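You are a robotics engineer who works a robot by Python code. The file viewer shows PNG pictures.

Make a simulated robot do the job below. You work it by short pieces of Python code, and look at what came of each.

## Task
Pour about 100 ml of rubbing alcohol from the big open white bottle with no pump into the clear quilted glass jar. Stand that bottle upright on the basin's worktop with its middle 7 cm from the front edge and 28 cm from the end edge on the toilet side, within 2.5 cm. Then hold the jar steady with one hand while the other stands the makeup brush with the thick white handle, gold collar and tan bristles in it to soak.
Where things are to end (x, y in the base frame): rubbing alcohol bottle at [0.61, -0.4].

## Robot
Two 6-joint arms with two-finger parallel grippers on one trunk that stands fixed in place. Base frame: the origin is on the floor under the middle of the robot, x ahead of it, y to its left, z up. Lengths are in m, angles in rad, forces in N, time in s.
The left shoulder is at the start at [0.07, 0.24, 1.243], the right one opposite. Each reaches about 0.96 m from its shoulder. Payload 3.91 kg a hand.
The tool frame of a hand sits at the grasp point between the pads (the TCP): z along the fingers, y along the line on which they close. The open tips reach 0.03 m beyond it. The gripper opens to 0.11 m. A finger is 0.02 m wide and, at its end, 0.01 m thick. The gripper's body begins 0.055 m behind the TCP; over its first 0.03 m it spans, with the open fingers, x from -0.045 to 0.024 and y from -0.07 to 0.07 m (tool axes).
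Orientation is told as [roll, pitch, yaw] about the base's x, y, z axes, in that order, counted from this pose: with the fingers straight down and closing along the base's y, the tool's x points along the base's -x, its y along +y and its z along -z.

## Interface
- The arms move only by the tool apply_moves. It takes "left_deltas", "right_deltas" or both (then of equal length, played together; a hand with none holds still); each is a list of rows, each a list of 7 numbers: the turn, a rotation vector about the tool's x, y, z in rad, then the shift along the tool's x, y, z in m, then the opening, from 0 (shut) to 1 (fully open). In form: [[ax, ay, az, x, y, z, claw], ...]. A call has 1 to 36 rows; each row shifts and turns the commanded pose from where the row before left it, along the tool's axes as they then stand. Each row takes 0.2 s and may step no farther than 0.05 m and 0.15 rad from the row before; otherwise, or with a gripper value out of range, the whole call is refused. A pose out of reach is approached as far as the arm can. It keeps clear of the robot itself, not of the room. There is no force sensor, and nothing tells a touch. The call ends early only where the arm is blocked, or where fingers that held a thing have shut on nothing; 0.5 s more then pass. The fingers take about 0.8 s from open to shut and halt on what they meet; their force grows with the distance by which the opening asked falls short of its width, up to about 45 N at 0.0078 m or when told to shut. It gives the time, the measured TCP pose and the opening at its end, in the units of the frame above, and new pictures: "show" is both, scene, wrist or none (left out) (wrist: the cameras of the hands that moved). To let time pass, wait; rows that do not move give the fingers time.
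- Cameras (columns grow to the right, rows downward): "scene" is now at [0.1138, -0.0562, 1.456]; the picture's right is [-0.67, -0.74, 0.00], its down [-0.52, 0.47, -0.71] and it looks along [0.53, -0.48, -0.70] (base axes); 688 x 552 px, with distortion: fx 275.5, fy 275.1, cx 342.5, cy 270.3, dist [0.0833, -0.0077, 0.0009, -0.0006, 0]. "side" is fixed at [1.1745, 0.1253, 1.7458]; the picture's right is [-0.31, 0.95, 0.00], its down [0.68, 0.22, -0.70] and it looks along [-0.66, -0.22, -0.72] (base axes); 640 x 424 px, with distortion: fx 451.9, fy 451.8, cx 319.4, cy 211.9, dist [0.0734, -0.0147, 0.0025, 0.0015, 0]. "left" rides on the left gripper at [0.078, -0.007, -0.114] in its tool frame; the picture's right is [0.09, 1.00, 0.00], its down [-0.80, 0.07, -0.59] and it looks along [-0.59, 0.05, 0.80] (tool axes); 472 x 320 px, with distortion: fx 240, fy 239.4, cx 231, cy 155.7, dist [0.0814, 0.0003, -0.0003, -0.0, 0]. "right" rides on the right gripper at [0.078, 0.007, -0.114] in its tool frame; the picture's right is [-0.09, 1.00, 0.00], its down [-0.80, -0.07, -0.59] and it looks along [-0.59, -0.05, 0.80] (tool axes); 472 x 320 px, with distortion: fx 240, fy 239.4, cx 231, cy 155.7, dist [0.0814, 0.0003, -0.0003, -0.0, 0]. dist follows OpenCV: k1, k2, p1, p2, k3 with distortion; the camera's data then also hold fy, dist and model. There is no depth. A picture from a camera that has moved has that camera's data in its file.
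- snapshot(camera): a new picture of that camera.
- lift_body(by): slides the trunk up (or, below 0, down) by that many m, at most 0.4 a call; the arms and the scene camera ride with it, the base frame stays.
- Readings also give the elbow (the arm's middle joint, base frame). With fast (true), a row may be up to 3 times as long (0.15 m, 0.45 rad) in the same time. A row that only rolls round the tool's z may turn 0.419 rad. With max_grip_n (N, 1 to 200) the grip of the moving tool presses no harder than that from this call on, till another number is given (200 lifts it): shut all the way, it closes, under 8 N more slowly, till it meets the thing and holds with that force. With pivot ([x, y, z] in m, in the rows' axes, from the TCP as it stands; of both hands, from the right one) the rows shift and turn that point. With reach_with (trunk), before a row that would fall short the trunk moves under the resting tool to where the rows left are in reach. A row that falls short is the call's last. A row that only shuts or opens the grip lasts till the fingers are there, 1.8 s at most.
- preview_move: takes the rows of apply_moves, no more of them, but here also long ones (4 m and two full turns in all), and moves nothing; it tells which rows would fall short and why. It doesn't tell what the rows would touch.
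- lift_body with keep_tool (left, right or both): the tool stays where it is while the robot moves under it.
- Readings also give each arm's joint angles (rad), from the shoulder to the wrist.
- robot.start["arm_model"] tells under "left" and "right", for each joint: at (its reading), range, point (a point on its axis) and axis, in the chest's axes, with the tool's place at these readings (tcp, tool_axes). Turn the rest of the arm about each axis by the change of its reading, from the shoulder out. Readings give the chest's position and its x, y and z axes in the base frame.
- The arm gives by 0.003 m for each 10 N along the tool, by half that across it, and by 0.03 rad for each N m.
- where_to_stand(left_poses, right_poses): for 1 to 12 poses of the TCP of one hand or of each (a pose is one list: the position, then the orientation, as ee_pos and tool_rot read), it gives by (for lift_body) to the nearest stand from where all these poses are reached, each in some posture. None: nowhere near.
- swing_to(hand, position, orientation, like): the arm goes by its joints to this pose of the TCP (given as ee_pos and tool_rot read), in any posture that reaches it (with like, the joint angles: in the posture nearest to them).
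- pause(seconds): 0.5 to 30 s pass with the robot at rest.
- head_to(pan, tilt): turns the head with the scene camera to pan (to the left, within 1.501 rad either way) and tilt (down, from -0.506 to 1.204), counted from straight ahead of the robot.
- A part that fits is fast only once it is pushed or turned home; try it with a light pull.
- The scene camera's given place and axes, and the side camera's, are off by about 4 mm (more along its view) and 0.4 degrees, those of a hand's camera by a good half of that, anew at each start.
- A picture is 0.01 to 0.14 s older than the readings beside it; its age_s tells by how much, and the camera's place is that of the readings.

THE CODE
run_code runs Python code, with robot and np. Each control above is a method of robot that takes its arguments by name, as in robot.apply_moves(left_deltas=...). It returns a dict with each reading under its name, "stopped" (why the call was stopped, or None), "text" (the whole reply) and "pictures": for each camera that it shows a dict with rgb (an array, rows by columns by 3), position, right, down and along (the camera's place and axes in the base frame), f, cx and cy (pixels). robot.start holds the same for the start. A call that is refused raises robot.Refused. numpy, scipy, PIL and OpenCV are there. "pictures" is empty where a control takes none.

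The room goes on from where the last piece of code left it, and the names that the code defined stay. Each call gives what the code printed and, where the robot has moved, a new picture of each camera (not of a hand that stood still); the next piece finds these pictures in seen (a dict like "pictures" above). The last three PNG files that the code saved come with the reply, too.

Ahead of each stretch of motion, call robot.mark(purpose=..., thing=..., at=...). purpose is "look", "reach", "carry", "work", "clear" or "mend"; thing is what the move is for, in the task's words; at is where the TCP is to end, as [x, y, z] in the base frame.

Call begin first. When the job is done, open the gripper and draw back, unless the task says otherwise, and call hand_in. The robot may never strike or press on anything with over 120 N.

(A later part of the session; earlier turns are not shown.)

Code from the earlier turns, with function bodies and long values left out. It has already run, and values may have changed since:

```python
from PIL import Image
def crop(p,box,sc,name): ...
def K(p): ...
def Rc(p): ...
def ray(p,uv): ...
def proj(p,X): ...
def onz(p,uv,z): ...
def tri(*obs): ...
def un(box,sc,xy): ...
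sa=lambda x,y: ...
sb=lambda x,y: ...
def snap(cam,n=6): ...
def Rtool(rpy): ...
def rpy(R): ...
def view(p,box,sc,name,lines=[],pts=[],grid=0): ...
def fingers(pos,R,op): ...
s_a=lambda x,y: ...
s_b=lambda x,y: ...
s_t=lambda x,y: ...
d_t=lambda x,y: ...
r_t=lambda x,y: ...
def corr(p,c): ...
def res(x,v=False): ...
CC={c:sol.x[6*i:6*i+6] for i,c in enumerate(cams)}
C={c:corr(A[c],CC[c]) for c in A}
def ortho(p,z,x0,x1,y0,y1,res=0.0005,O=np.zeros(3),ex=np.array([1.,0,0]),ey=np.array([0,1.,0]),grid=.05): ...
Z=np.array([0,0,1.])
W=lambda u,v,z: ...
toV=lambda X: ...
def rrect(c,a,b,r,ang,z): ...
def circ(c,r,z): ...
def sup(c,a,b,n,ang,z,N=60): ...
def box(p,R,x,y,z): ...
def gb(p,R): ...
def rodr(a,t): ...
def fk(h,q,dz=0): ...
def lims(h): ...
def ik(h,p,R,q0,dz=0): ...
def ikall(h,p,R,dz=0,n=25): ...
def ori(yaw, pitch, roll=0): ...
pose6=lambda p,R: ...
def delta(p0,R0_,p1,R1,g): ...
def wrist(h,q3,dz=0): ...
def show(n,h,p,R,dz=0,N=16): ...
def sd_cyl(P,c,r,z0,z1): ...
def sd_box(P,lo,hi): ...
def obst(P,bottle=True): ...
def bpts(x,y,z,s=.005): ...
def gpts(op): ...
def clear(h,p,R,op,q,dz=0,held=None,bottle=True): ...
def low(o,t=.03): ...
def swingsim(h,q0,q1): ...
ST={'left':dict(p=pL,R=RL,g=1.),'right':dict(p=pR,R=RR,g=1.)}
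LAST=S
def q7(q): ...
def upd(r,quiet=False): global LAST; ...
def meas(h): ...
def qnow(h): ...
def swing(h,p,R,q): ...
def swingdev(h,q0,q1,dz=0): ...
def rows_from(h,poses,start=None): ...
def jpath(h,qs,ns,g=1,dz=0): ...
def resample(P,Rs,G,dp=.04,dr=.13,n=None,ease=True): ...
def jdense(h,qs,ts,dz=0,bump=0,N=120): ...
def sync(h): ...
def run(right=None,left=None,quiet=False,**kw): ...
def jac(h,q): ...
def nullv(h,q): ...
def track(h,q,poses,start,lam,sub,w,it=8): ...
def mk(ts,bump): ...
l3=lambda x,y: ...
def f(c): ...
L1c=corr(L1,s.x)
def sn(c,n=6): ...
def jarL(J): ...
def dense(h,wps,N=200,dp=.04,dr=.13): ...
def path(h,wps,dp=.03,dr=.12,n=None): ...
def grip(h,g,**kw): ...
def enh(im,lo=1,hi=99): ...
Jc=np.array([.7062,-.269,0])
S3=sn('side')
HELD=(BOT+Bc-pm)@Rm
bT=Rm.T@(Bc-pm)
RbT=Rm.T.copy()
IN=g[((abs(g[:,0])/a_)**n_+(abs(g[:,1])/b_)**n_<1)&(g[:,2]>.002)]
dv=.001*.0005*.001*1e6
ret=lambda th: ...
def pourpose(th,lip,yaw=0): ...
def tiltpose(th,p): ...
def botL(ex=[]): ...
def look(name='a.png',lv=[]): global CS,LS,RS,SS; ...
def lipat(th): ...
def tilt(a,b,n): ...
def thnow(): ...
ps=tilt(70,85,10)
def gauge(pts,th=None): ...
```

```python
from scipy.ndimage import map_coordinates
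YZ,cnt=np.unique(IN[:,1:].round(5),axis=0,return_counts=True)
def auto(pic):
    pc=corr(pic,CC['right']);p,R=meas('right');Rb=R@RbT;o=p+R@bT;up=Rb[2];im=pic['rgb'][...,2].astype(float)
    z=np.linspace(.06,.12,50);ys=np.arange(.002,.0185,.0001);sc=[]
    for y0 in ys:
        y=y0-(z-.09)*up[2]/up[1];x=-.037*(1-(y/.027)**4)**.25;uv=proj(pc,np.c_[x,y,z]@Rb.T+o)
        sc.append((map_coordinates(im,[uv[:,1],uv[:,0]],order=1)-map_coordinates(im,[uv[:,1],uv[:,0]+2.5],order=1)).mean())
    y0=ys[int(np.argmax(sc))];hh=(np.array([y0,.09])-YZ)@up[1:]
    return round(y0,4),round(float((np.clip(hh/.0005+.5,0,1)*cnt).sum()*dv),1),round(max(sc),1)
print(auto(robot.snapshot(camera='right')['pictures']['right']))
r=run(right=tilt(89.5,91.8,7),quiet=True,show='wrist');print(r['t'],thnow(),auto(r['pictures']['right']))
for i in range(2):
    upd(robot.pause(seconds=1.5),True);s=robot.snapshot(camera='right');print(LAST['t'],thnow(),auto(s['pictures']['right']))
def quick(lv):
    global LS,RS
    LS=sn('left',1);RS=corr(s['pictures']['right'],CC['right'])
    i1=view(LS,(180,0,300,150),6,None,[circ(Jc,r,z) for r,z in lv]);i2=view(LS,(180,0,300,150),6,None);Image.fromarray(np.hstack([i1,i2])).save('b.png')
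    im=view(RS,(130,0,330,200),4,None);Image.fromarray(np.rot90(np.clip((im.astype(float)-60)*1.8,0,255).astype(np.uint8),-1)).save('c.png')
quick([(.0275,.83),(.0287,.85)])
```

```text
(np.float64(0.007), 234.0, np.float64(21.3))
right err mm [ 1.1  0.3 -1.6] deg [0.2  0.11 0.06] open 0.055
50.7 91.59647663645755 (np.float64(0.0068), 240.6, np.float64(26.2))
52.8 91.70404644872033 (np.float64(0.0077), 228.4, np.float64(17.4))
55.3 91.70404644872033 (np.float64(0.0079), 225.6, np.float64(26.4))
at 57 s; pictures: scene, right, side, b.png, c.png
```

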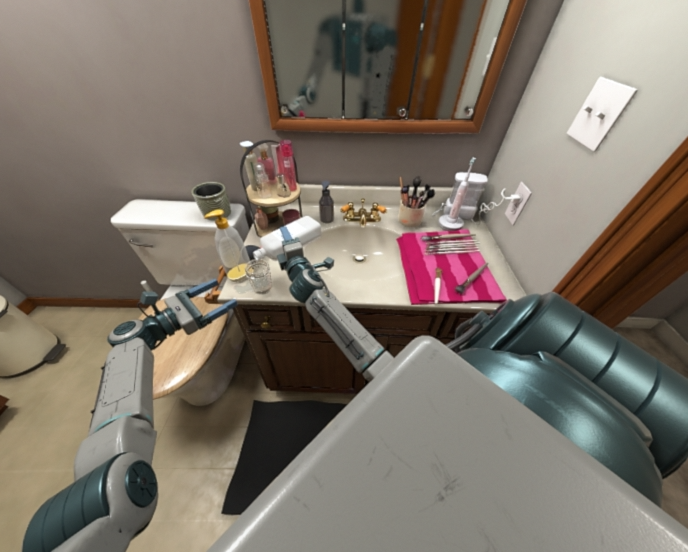

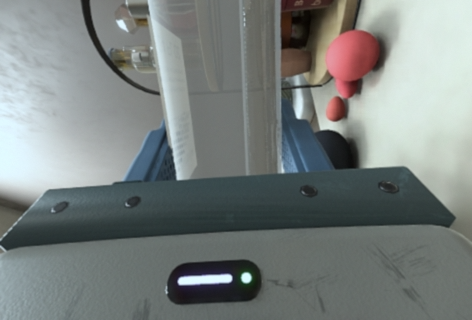

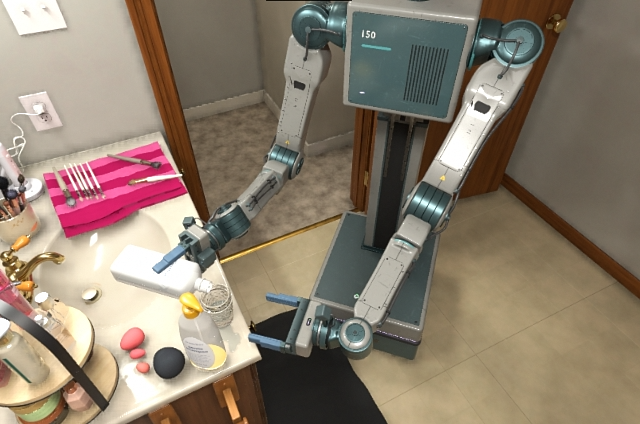

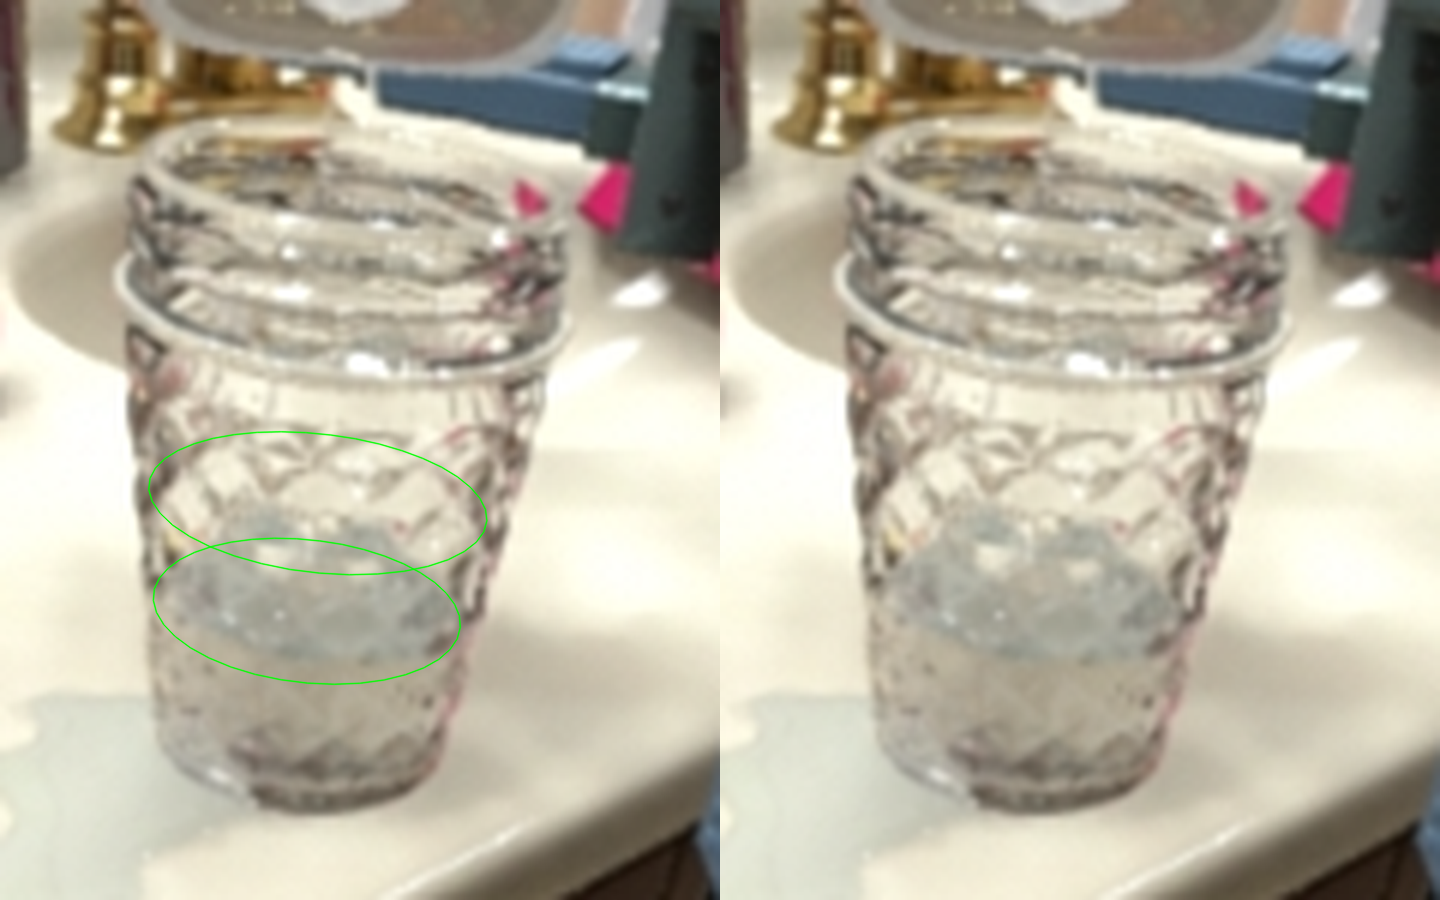

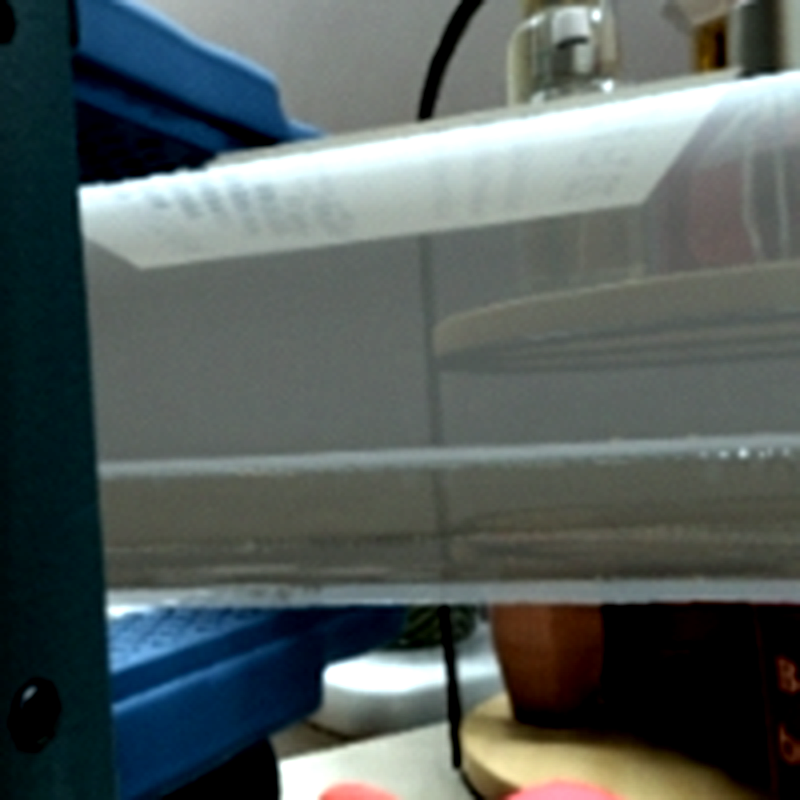

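```python
def auto(pic):
    pc=corr(pic,CC['right']);p,R=meas('right');Rb=R@RbT;o=p+R@bT;up=Rb[2];im=pic['rgb'][...,2].astype(float)
    z=np.linspace(.07,.12,30);ys=np.arange(.004,.017,.0001)
    y=ys[:,None]-(z-.09)*up[2]/up[1];x=-.037*(1-(y/.027)**4)**.25;uv=proj(pc,np.stack([x,y,z+0*y],-1).reshape(-1,3)@Rb.T+o)
    sc=(map_coordinates(im,[uv[:,1],uv[:,0]-1],order=1)-map_coordinates(im,[uv[:,1],uv[:,0]+1],order=1)).reshape(y.shape).mean(1)
    y0=ys[int(np.argmax(sc))];hh=(np.array([y0,.09])-YZ)@up[1:]
    return round(261-float((np.clip(hh/.0005+.5,0,1)*cnt).sum()*dv),1)
rin=lambda z:.026+(z-.8345)*.06
def jlev(pic):
    pc=corr(pic,CC['left']);im=pic['rgb'].astype(float);im=im[...,2]-im[...,0];zz=np.arange(.825,.872,.0003)[:,None];a=np.radians(np.linspace(45,135,30))
    X=np.stack([Jc[0]+rin(zz)*np.cos(a),Jc[1]+rin(zz)*np.sin(a),zz+0*a],-1);uv=proj(pc,X.reshape(-1,3))
    sc=sum(map_coordinates(im,[uv[:,1]-k,uv[:,0]],order=1)-map_coordinates(im,[uv[:,1]+k,uv[:,0]],order=1) for k in(1,2,3)).reshape(X.shape[:2]).mean(1)
    return round(float(zz[int(np.argmax(sc)),0]),4)
jvol=lambda z:53+np.pi*rin((z+.8345)/2)**2*(z-.8345)*1e6
hold=lambda h,n:[(ST[h]['p'],ST[h]['R'],ST[h]['g'])]*n
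r=run(right=tilt(91.8,93.6,5),quiet=True)
for i in range(25):
    s=robot.snapshot(camera='right');a=auto(s['pictures']['right']);l=robot.snapshot(camera='left');z=jlev(l['pictures']['left']);print(l.get('t'),a,z,round(jvol(z),1))
    if (a+jvol(z))/2>=96 or max(a,jvol(z))>106:break
ps=[pourpose(t,lipat(t)) for t in(92.6,90.8,88.5,86,83.5,81.5,80.4,80)]
run(right=ps,quiet=True);print(LAST['t'])
s=robot.snapshot(camera='right');quick([(rin(.855),.855)]);z=jlev(snap('left',3));print(z,jvol(z))
```

```text
right err mm [ 0.8 -0.4 -1.3] deg [ 0.12  0.31 -0.04] open 0.055
None 70.9 0.8409 66.8
None 77.8 0.8442 74.1
None 113.2 0.8487 84.2
right err mm [ 0.2  0.8 -0.5] deg [0.13 0.28 0.01] open 0.0553
66.6
0.8502 87.56131204592214
at 67 s; pictures: scene, right, side, b.png, c.png
```

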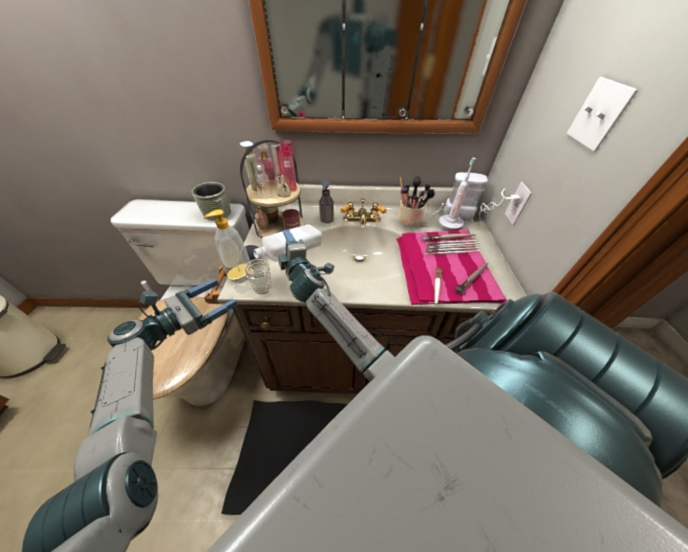

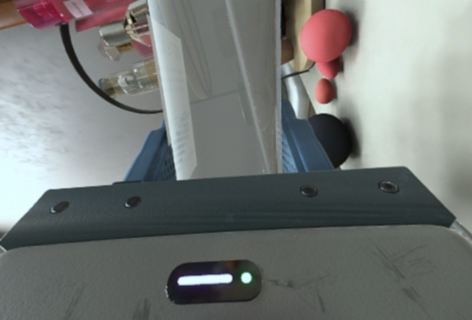

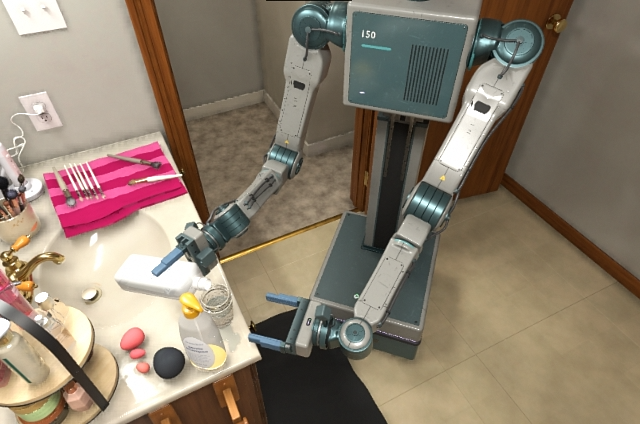

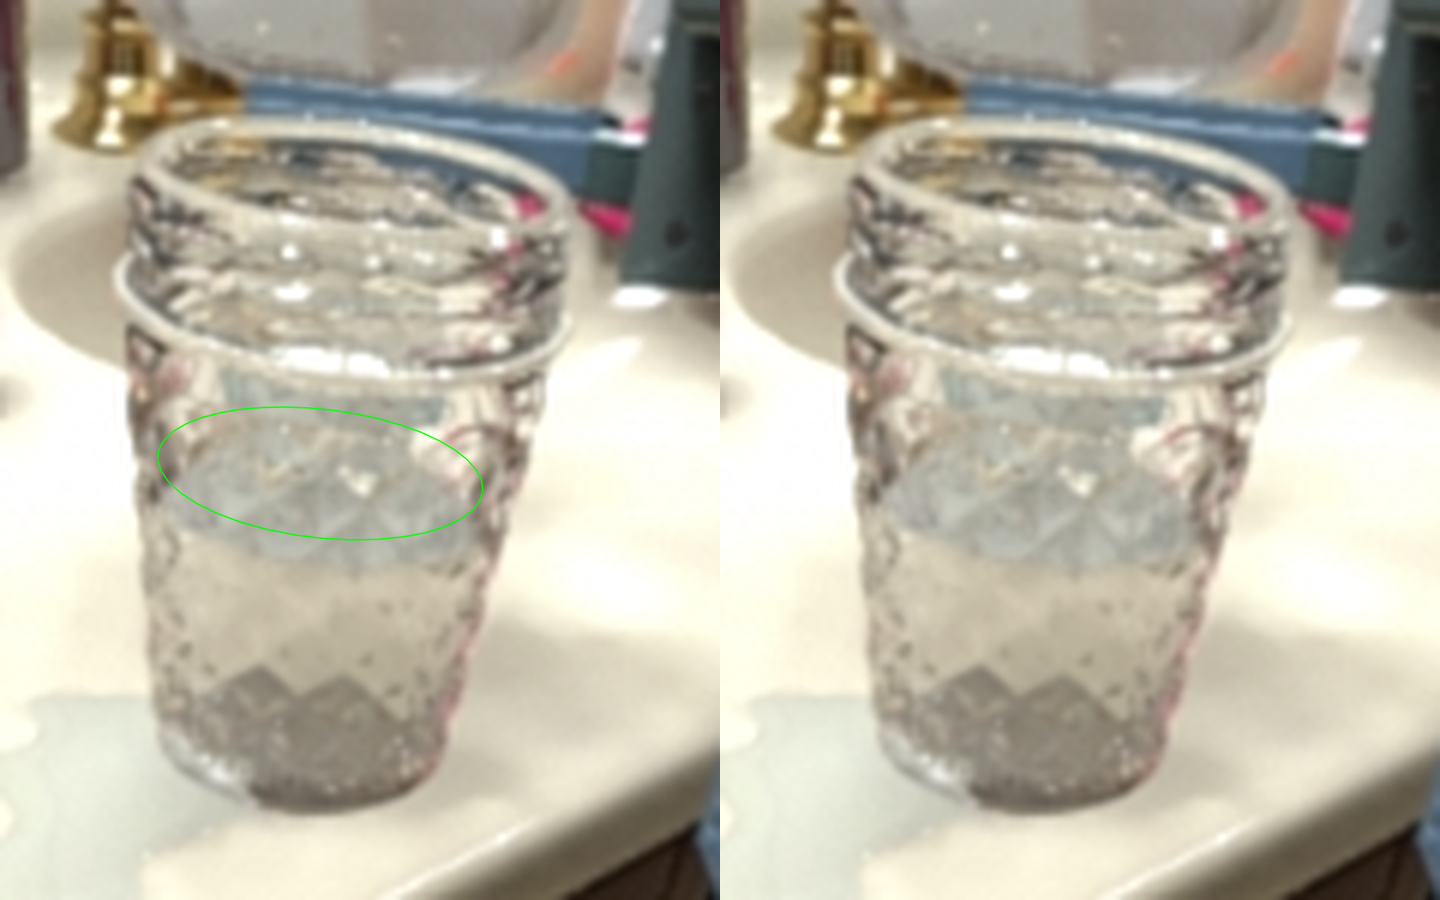

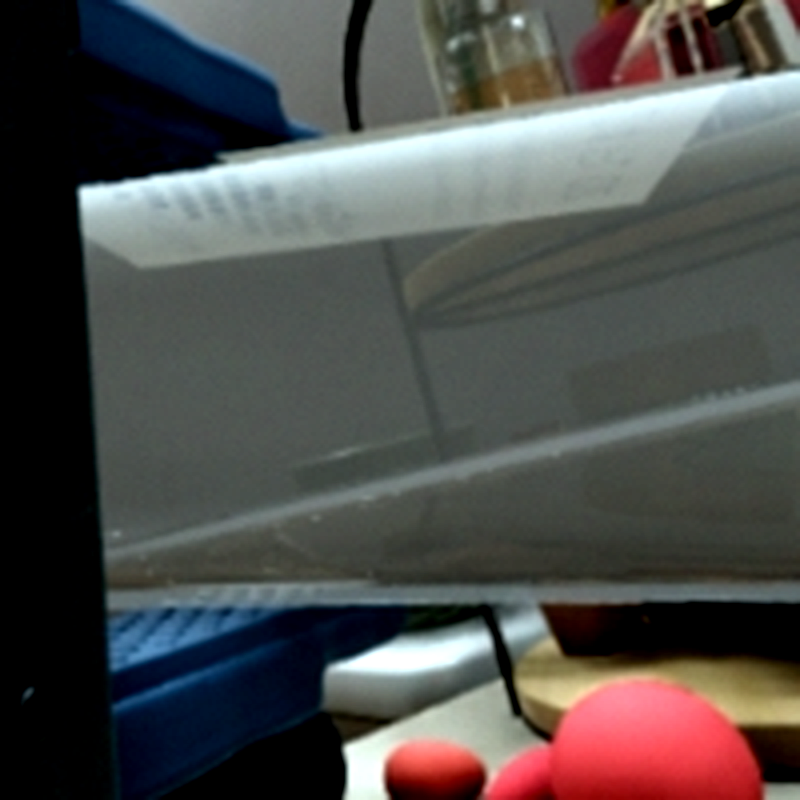

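```python
RS=sn('right',8);LS=sn('left',8);SS=sn('side',8);CS=sn('scene',8)
print(thnow(),gauge([(250,529),(430,483),(600,445),(790,403)]),auto(snap('right',4)),jlev(snap('left',6)))
lv=[circ(Jc,.027,.8502),circ(Jc,.0325,.8975)]
i=[view(SS,(195,278,240,333),9,None,l) for l in(lv,[])]+[view(CS,(240,254,276,298),495/44,None,l) for l in(lv,[])]
Image.fromarray(np.vstack([np.hstack([a[:494,:404] for a in i[:2]]),np.hstack([a[:494,:404] for a in i[2:]])])).resize((1212,1482)).save('a.png')
i1=ortho(LS,.8502,Jc[0]-.05,Jc[0]+.05,Jc[1]-.05,Jc[1]+.05,res=.00016,grid=.01);i2=ortho(C['side'],.8705,.8665,.9665,-.405,-.305,res=.00016,grid=.01)
Image.fromarray(np.hstack([i1[:624,:624],i2[:624,:624]])).save('b.png')
im=view(RS,(130,0,330,200),4,None);Image.fromarray(np.rot90(np.clip((im.astype(float)-60)*2.5,0,255).astype(np.uint8),-1)).save('c.png')
```

```text
79.86802659820468 [([-0.036, 0.0152, 0.1067], 170), ([-0.0367, 0.0113, 0.0871], 175), ([-0.0369, 0.0086, 0.0709], 174), ([-0.037, 0.0058, 0.0551], 173)] 89.8 0.8502
at 67 s; pictures: a.png, b.png, c.png
```

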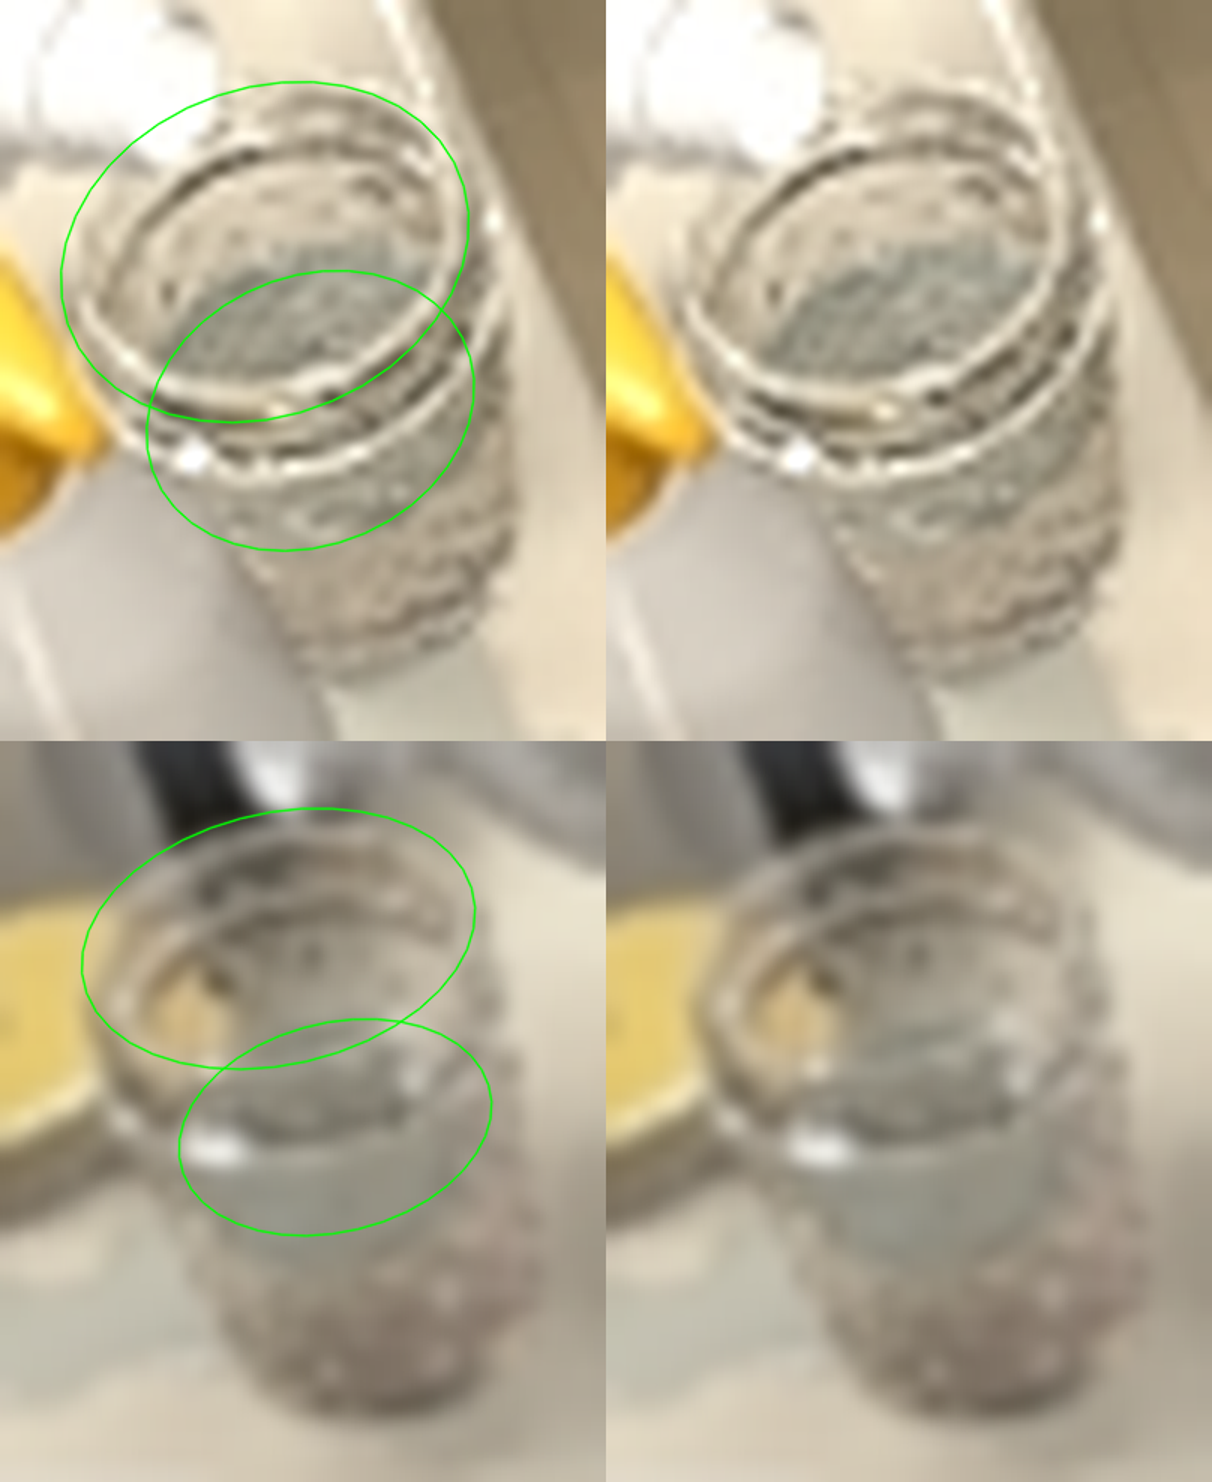

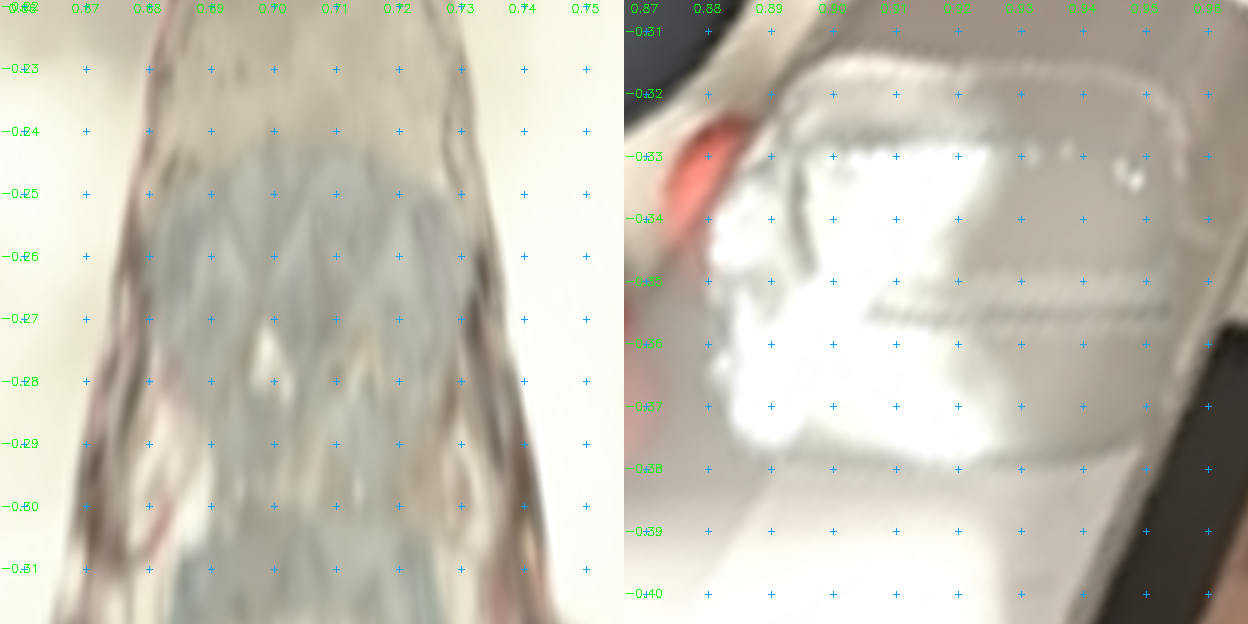

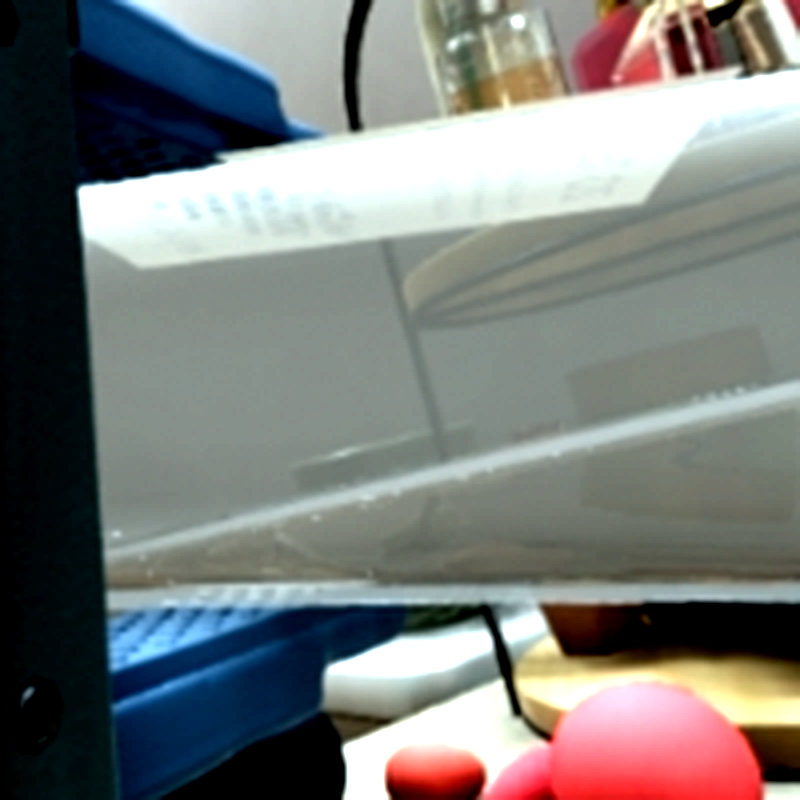

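```python
robot.mark(purpose='work',thing='rubbing alcohol bottle',at=pourpose(93.6,lipat(93.6))[0].tolist())
run(right=tilt(80,93.6,11),quiet=True);print(LAST['t'])
for i in range(6):
    l=robot.snapshot(camera='left');z=jlev(l['pictures']['left']);print(z,round(jvol(z),1))
    if z>=.8530:break
ps=[pourpose(t,lipat(t)) for t in(92.6,90.8,88.5,86,83,80,76.5,73,71,70)]
run(right=ps,quiet=True);print(LAST['t'])
s=robot.snapshot(camera='right');quick([(rin(.855),.855)]);z=jlev(snap('left',3));print(z,jvol(z),auto(snap('right',3)))
```

```text
right err mm [ 0.5 -0.5 -0.4] deg [-0.08  0.08  0.03] open 0.0553
69.1
0.8496 86.2
0.8502 87.6
0.8511 89.6
0.8514 90.3
0.8523 92.4
0.8523 92.4
right err mm [-0.1  0.5 -0.1] deg [0.04 0.05 0.14] open 0.0553
75.1
0.8535 95.13922872711285 40.5
at 75 s; pictures: scene, right, side, b.png, c.png
```

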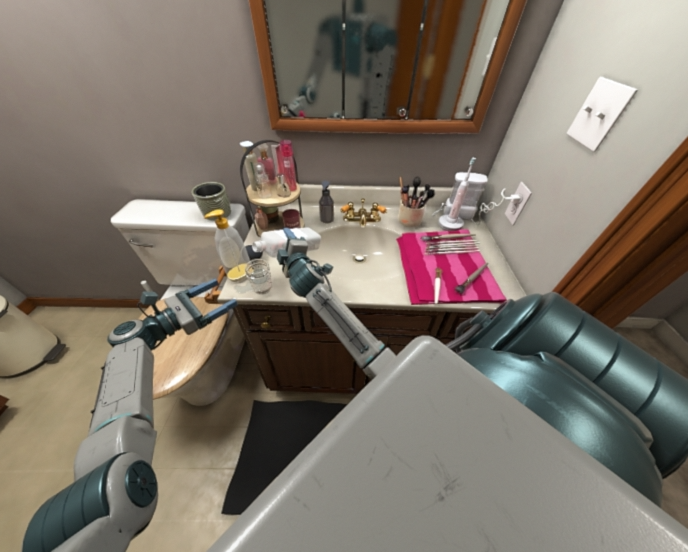

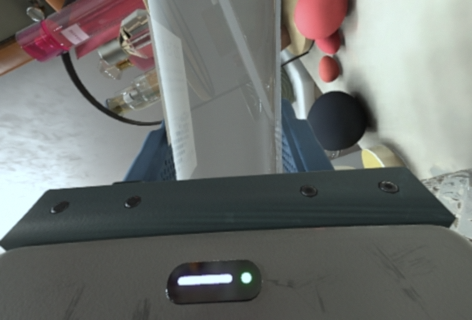

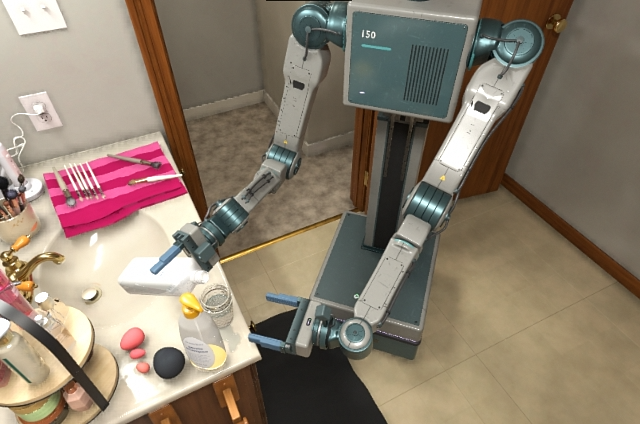

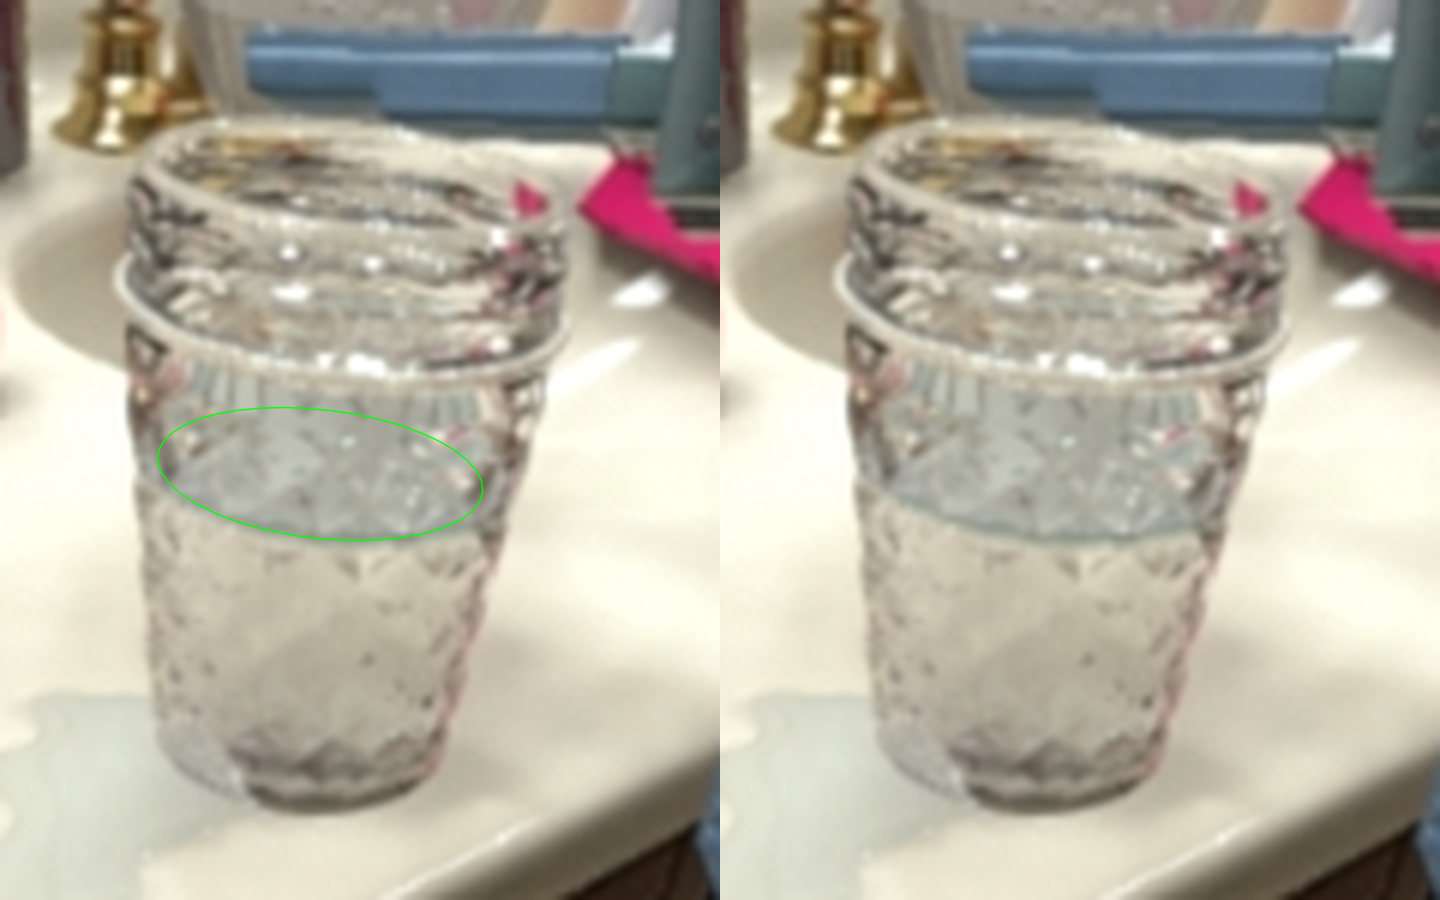

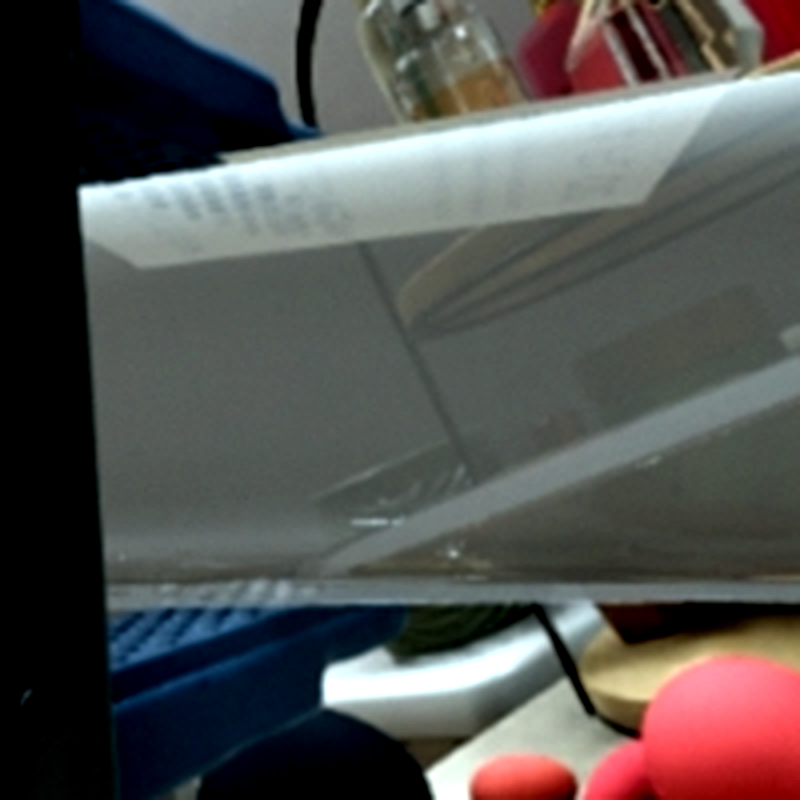

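```python
print(gauge([(500,512),(600,468),(795,390)]))
BT=np.array([.611,-.396,.80]);Rup=RbT.T;pP=BT-Rup@bT;print(pP)
wps=[tiltpose(45,[.675,-.385,.945]),tiltpose(18,[.635,-.393,.955]),tiltpose(0,pP+[.002,0,.03]),tiltpose(0,pP+[0,0,.008])]
ps=path('right',wps,dp=.018,dr=.1)+[tiltpose(0,pP+[0,0,h]) for h in(.003,.0005,-.0005)]
q=qnow('right')
for p,R,g_ in ps:q,e=ik('right',p,R,q);print(p.round(3),q.round(2),low(clear('right',p,R,.055,q,held=HELD,bottle=False),.04))
t=robot.preview_move(right_deltas=rows_from('right',ps))['text'];print(len(ps),t);assert t.startswith('every')
robot.mark(purpose='carry',thing='rubbing alcohol bottle',at=pP.tolist())
run(right=ps);
Bc=BT.copy();LS=sn('left',3);SS=sn('side',3)
Lb=[sup(Bc,.037,.027,4,0,.802),circ(Bc,.0145,1.013)]
view(LS,(240,0,400,110),7,'a.png',Lb);view(SS,(140,190,250,300),8,'b.png',Lb);
```

```text
[([-0.0359, 0.0157, 0.08], 144), ([-0.0367, 0.0118, 0.0705], 147), ([-0.037, 0.0057, 0.054], 148)]
[ 0.6021 -0.3962  0.9135]
[ 0.695 -0.376  0.93 ] [ 0.2   0.2   1.71 -0.45 -0.59 -0.57] {'held-jar': 0.035, 'body-jar': 0.036}
[ 0.691 -0.378  0.934] [ 0.2   0.22  1.74 -0.37 -0.64 -0.53] {'body-jar': 0.04}
[ 0.686 -0.381  0.938] [ 0.2   0.24  1.77 -0.3  -0.68 -0.48] {}
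[ 0.681 -0.383  0.942] [ 0.19  0.27  1.79 -0.23 -0.71 -0.43] {}
[ 0.675 -0.385  0.945] [ 0.18  0.3   1.82 -0.16 -0.75 -0.36] {}
[ 0.669 -0.387  0.948] [ 0.17  0.32  1.85 -0.1  -0.77 -0.3 ] {}
[ 0.661 -0.389  0.95 ] [ 0.16  0.36  1.87 -0.04 -0.8  -0.22] {}
[ 0.652 -0.39   0.953] [ 0.14  0.39  1.9   0.02 -0.81 -0.14] {}
[ 0.643 -0.392  0.954] [ 0.12  0.43  1.93  0.08 -0.82 -0.05] {}
[ 0.635 -0.393  0.955] [ 0.1   0.47  1.95  0.14 -0.82  0.04] {'held-top': 0.039}
[ 0.624 -0.394  0.954] [ 0.07  0.51  1.97  0.19 -0.81  0.14] {'held-top': 0.037}
[ 0.612 -0.396  0.95 ] [ 0.03  0.56  1.99  0.24 -0.78  0.24] {'held-top': 0.035}
[ 0.605 -0.396  0.945] [ 0.    0.59  1.99  0.28 -0.74  0.33] {'held-top': 0.031}
[ 0.602 -0.396  0.93 ] [-0.02  0.58  1.97  0.29 -0.7   0.34] {'held-top': 0.017}
[ 0.602 -0.396  0.922] [-0.03  0.57  1.96  0.28 -0.68  0.33] {'held-top': 0.008}
[ 0.602 -0.396  0.917] [-0.03  0.56  1.95  0.28 -0.67  0.32] {'held-top': 0.003}
[ 0.602 -0.396  0.914] [-0.03  0.56  1.95  0.28 -0.66  0.32] {'held-top': 0.0}
[ 0.602 -0.396  0.913] [-0.03  0.56  1.94  0.28 -0.66  0.32] {'held-top': -0.0}
18 every row is in reach
t: 79.1
left_ee_pos: [0.7049, -0.1396, 0.8652]
left_tool_rot: [0.076, 1.519, 1.68]
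left_opening: 0.0939
left_joint angles: [0.757, -0.264, 0.0, 0.592, 1.379, -1.309, 1.377]
left_elbow: [0.3538, 0.1337, 0.9677]
right_ee_pos: [0.6023, -0.3959, 0.9127]
right_tool_rot: [0.007, -1.217, -0.001]
right_opening: 0.0553
right_joint angles: [-0.037, 0.557, 0.0, 1.955, 0.274, -0.67, 0.318]
right_elbow: [0.0776, -0.457, 0.8976]
right joints allow a turn about the tool's z of: [2.618, -3.316]
trunk travel left (down, up): [-0.738, 0.202]
chest position: [0.0046, -0.0013, 1.2428]
chest axes: [[1.0, 0.0, -0.0031], [0.0, 1.0, 0.0016], [0.0031, -0.0016, 1.0]]
head pan, tilt: [-0.738, 0.778]
right err mm [ 0.2  0.3 -0.3] deg [-0.16  0.12  0.14] open 0.0553
at 79 s; pictures: scene, right, side, a.png, b.png
```

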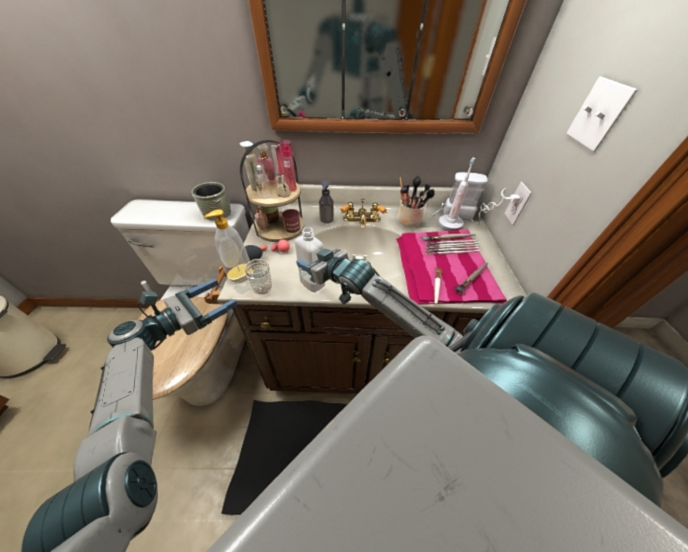

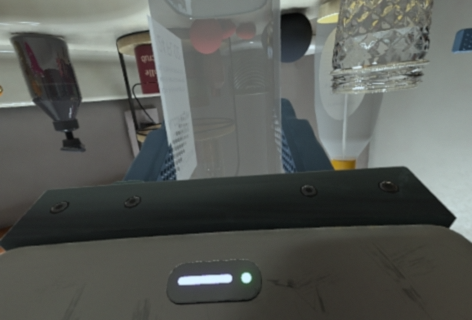

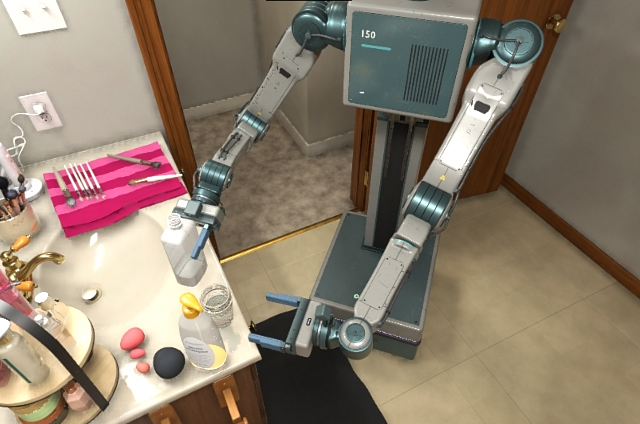

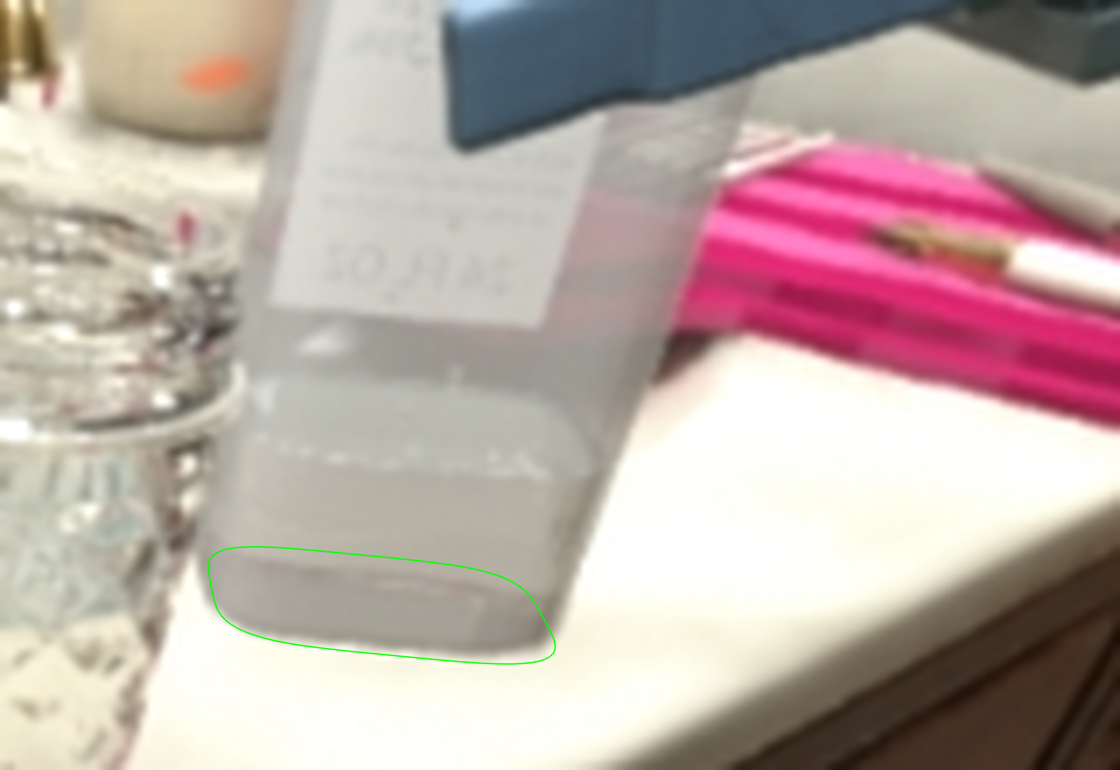

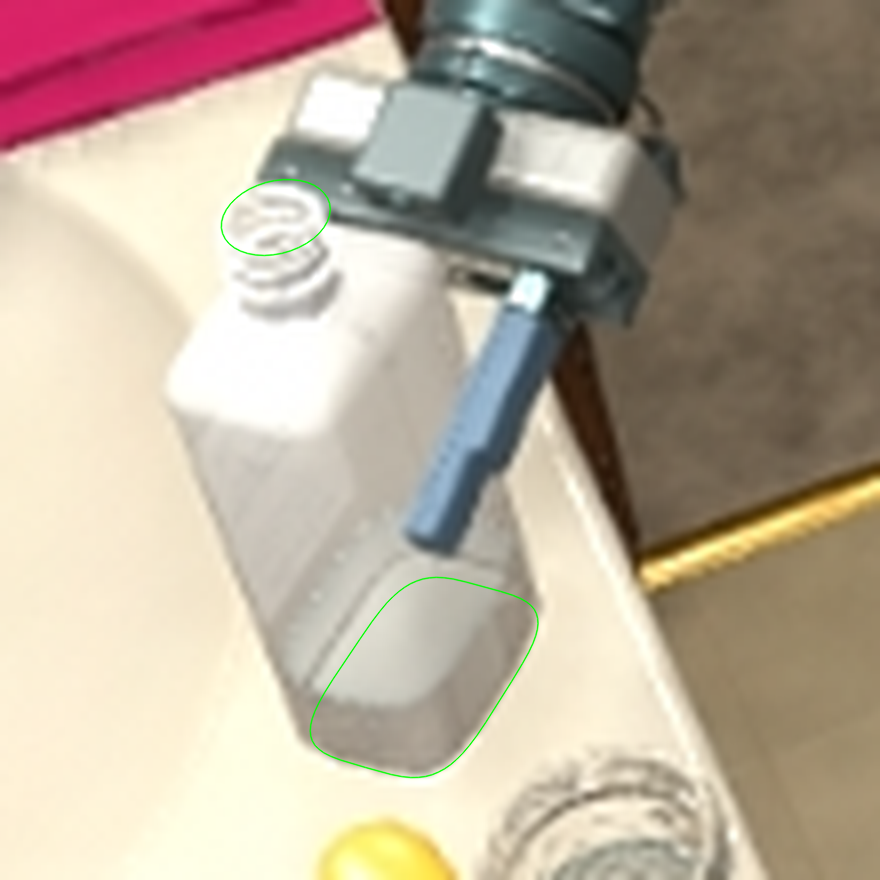

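```python
LS=sn('left',8);SS=sn('side',8);RS=sn('right',6)
i1=ortho(SS,.84,Bc[0]-.05,Bc[0]+.05,Bc[1]-.05,Bc[1]+.05,res=.00016,grid=.01);i2=ortho(S3,.868,.8665,.9665,-.405,-.305,res=.00016,grid=.01)
Image.fromarray(np.clip((np.hstack([i1[:624,:624],i2[:624,:624]]).astype(float)-120)*2,0,255).astype(np.uint8)).save('b.png')
i1=ortho(LS,0,-.05,.05,.79,.89,res=.00016,O=np.array([Bc[0],Bc[1]+.0265,0]),ey=Z,grid=.01);i2=ortho(L1c,0,-.05,.05,.79,.89,res=.00016,O=np.array([.9165,-.355+.0265,0]),ey=Z,grid=.01)
Image.fromarray(np.clip((np.hstack([i1[:624,:624],i2[:624,:624]]).astype(float)-110)*2,0,255).astype(np.uint8)).save('a.png')
im=view(RS,(320,0,450,110),8,None,[circ(Jc,.027,.854),circ(Jc,.0325,.8975)]);Image.fromarray(im[::-1,::-1]).save('c.png');print(jlev(snap('left',4)))
```

```text
0.8553
at 79 s; pictures: b.png, a.png, c.png
```

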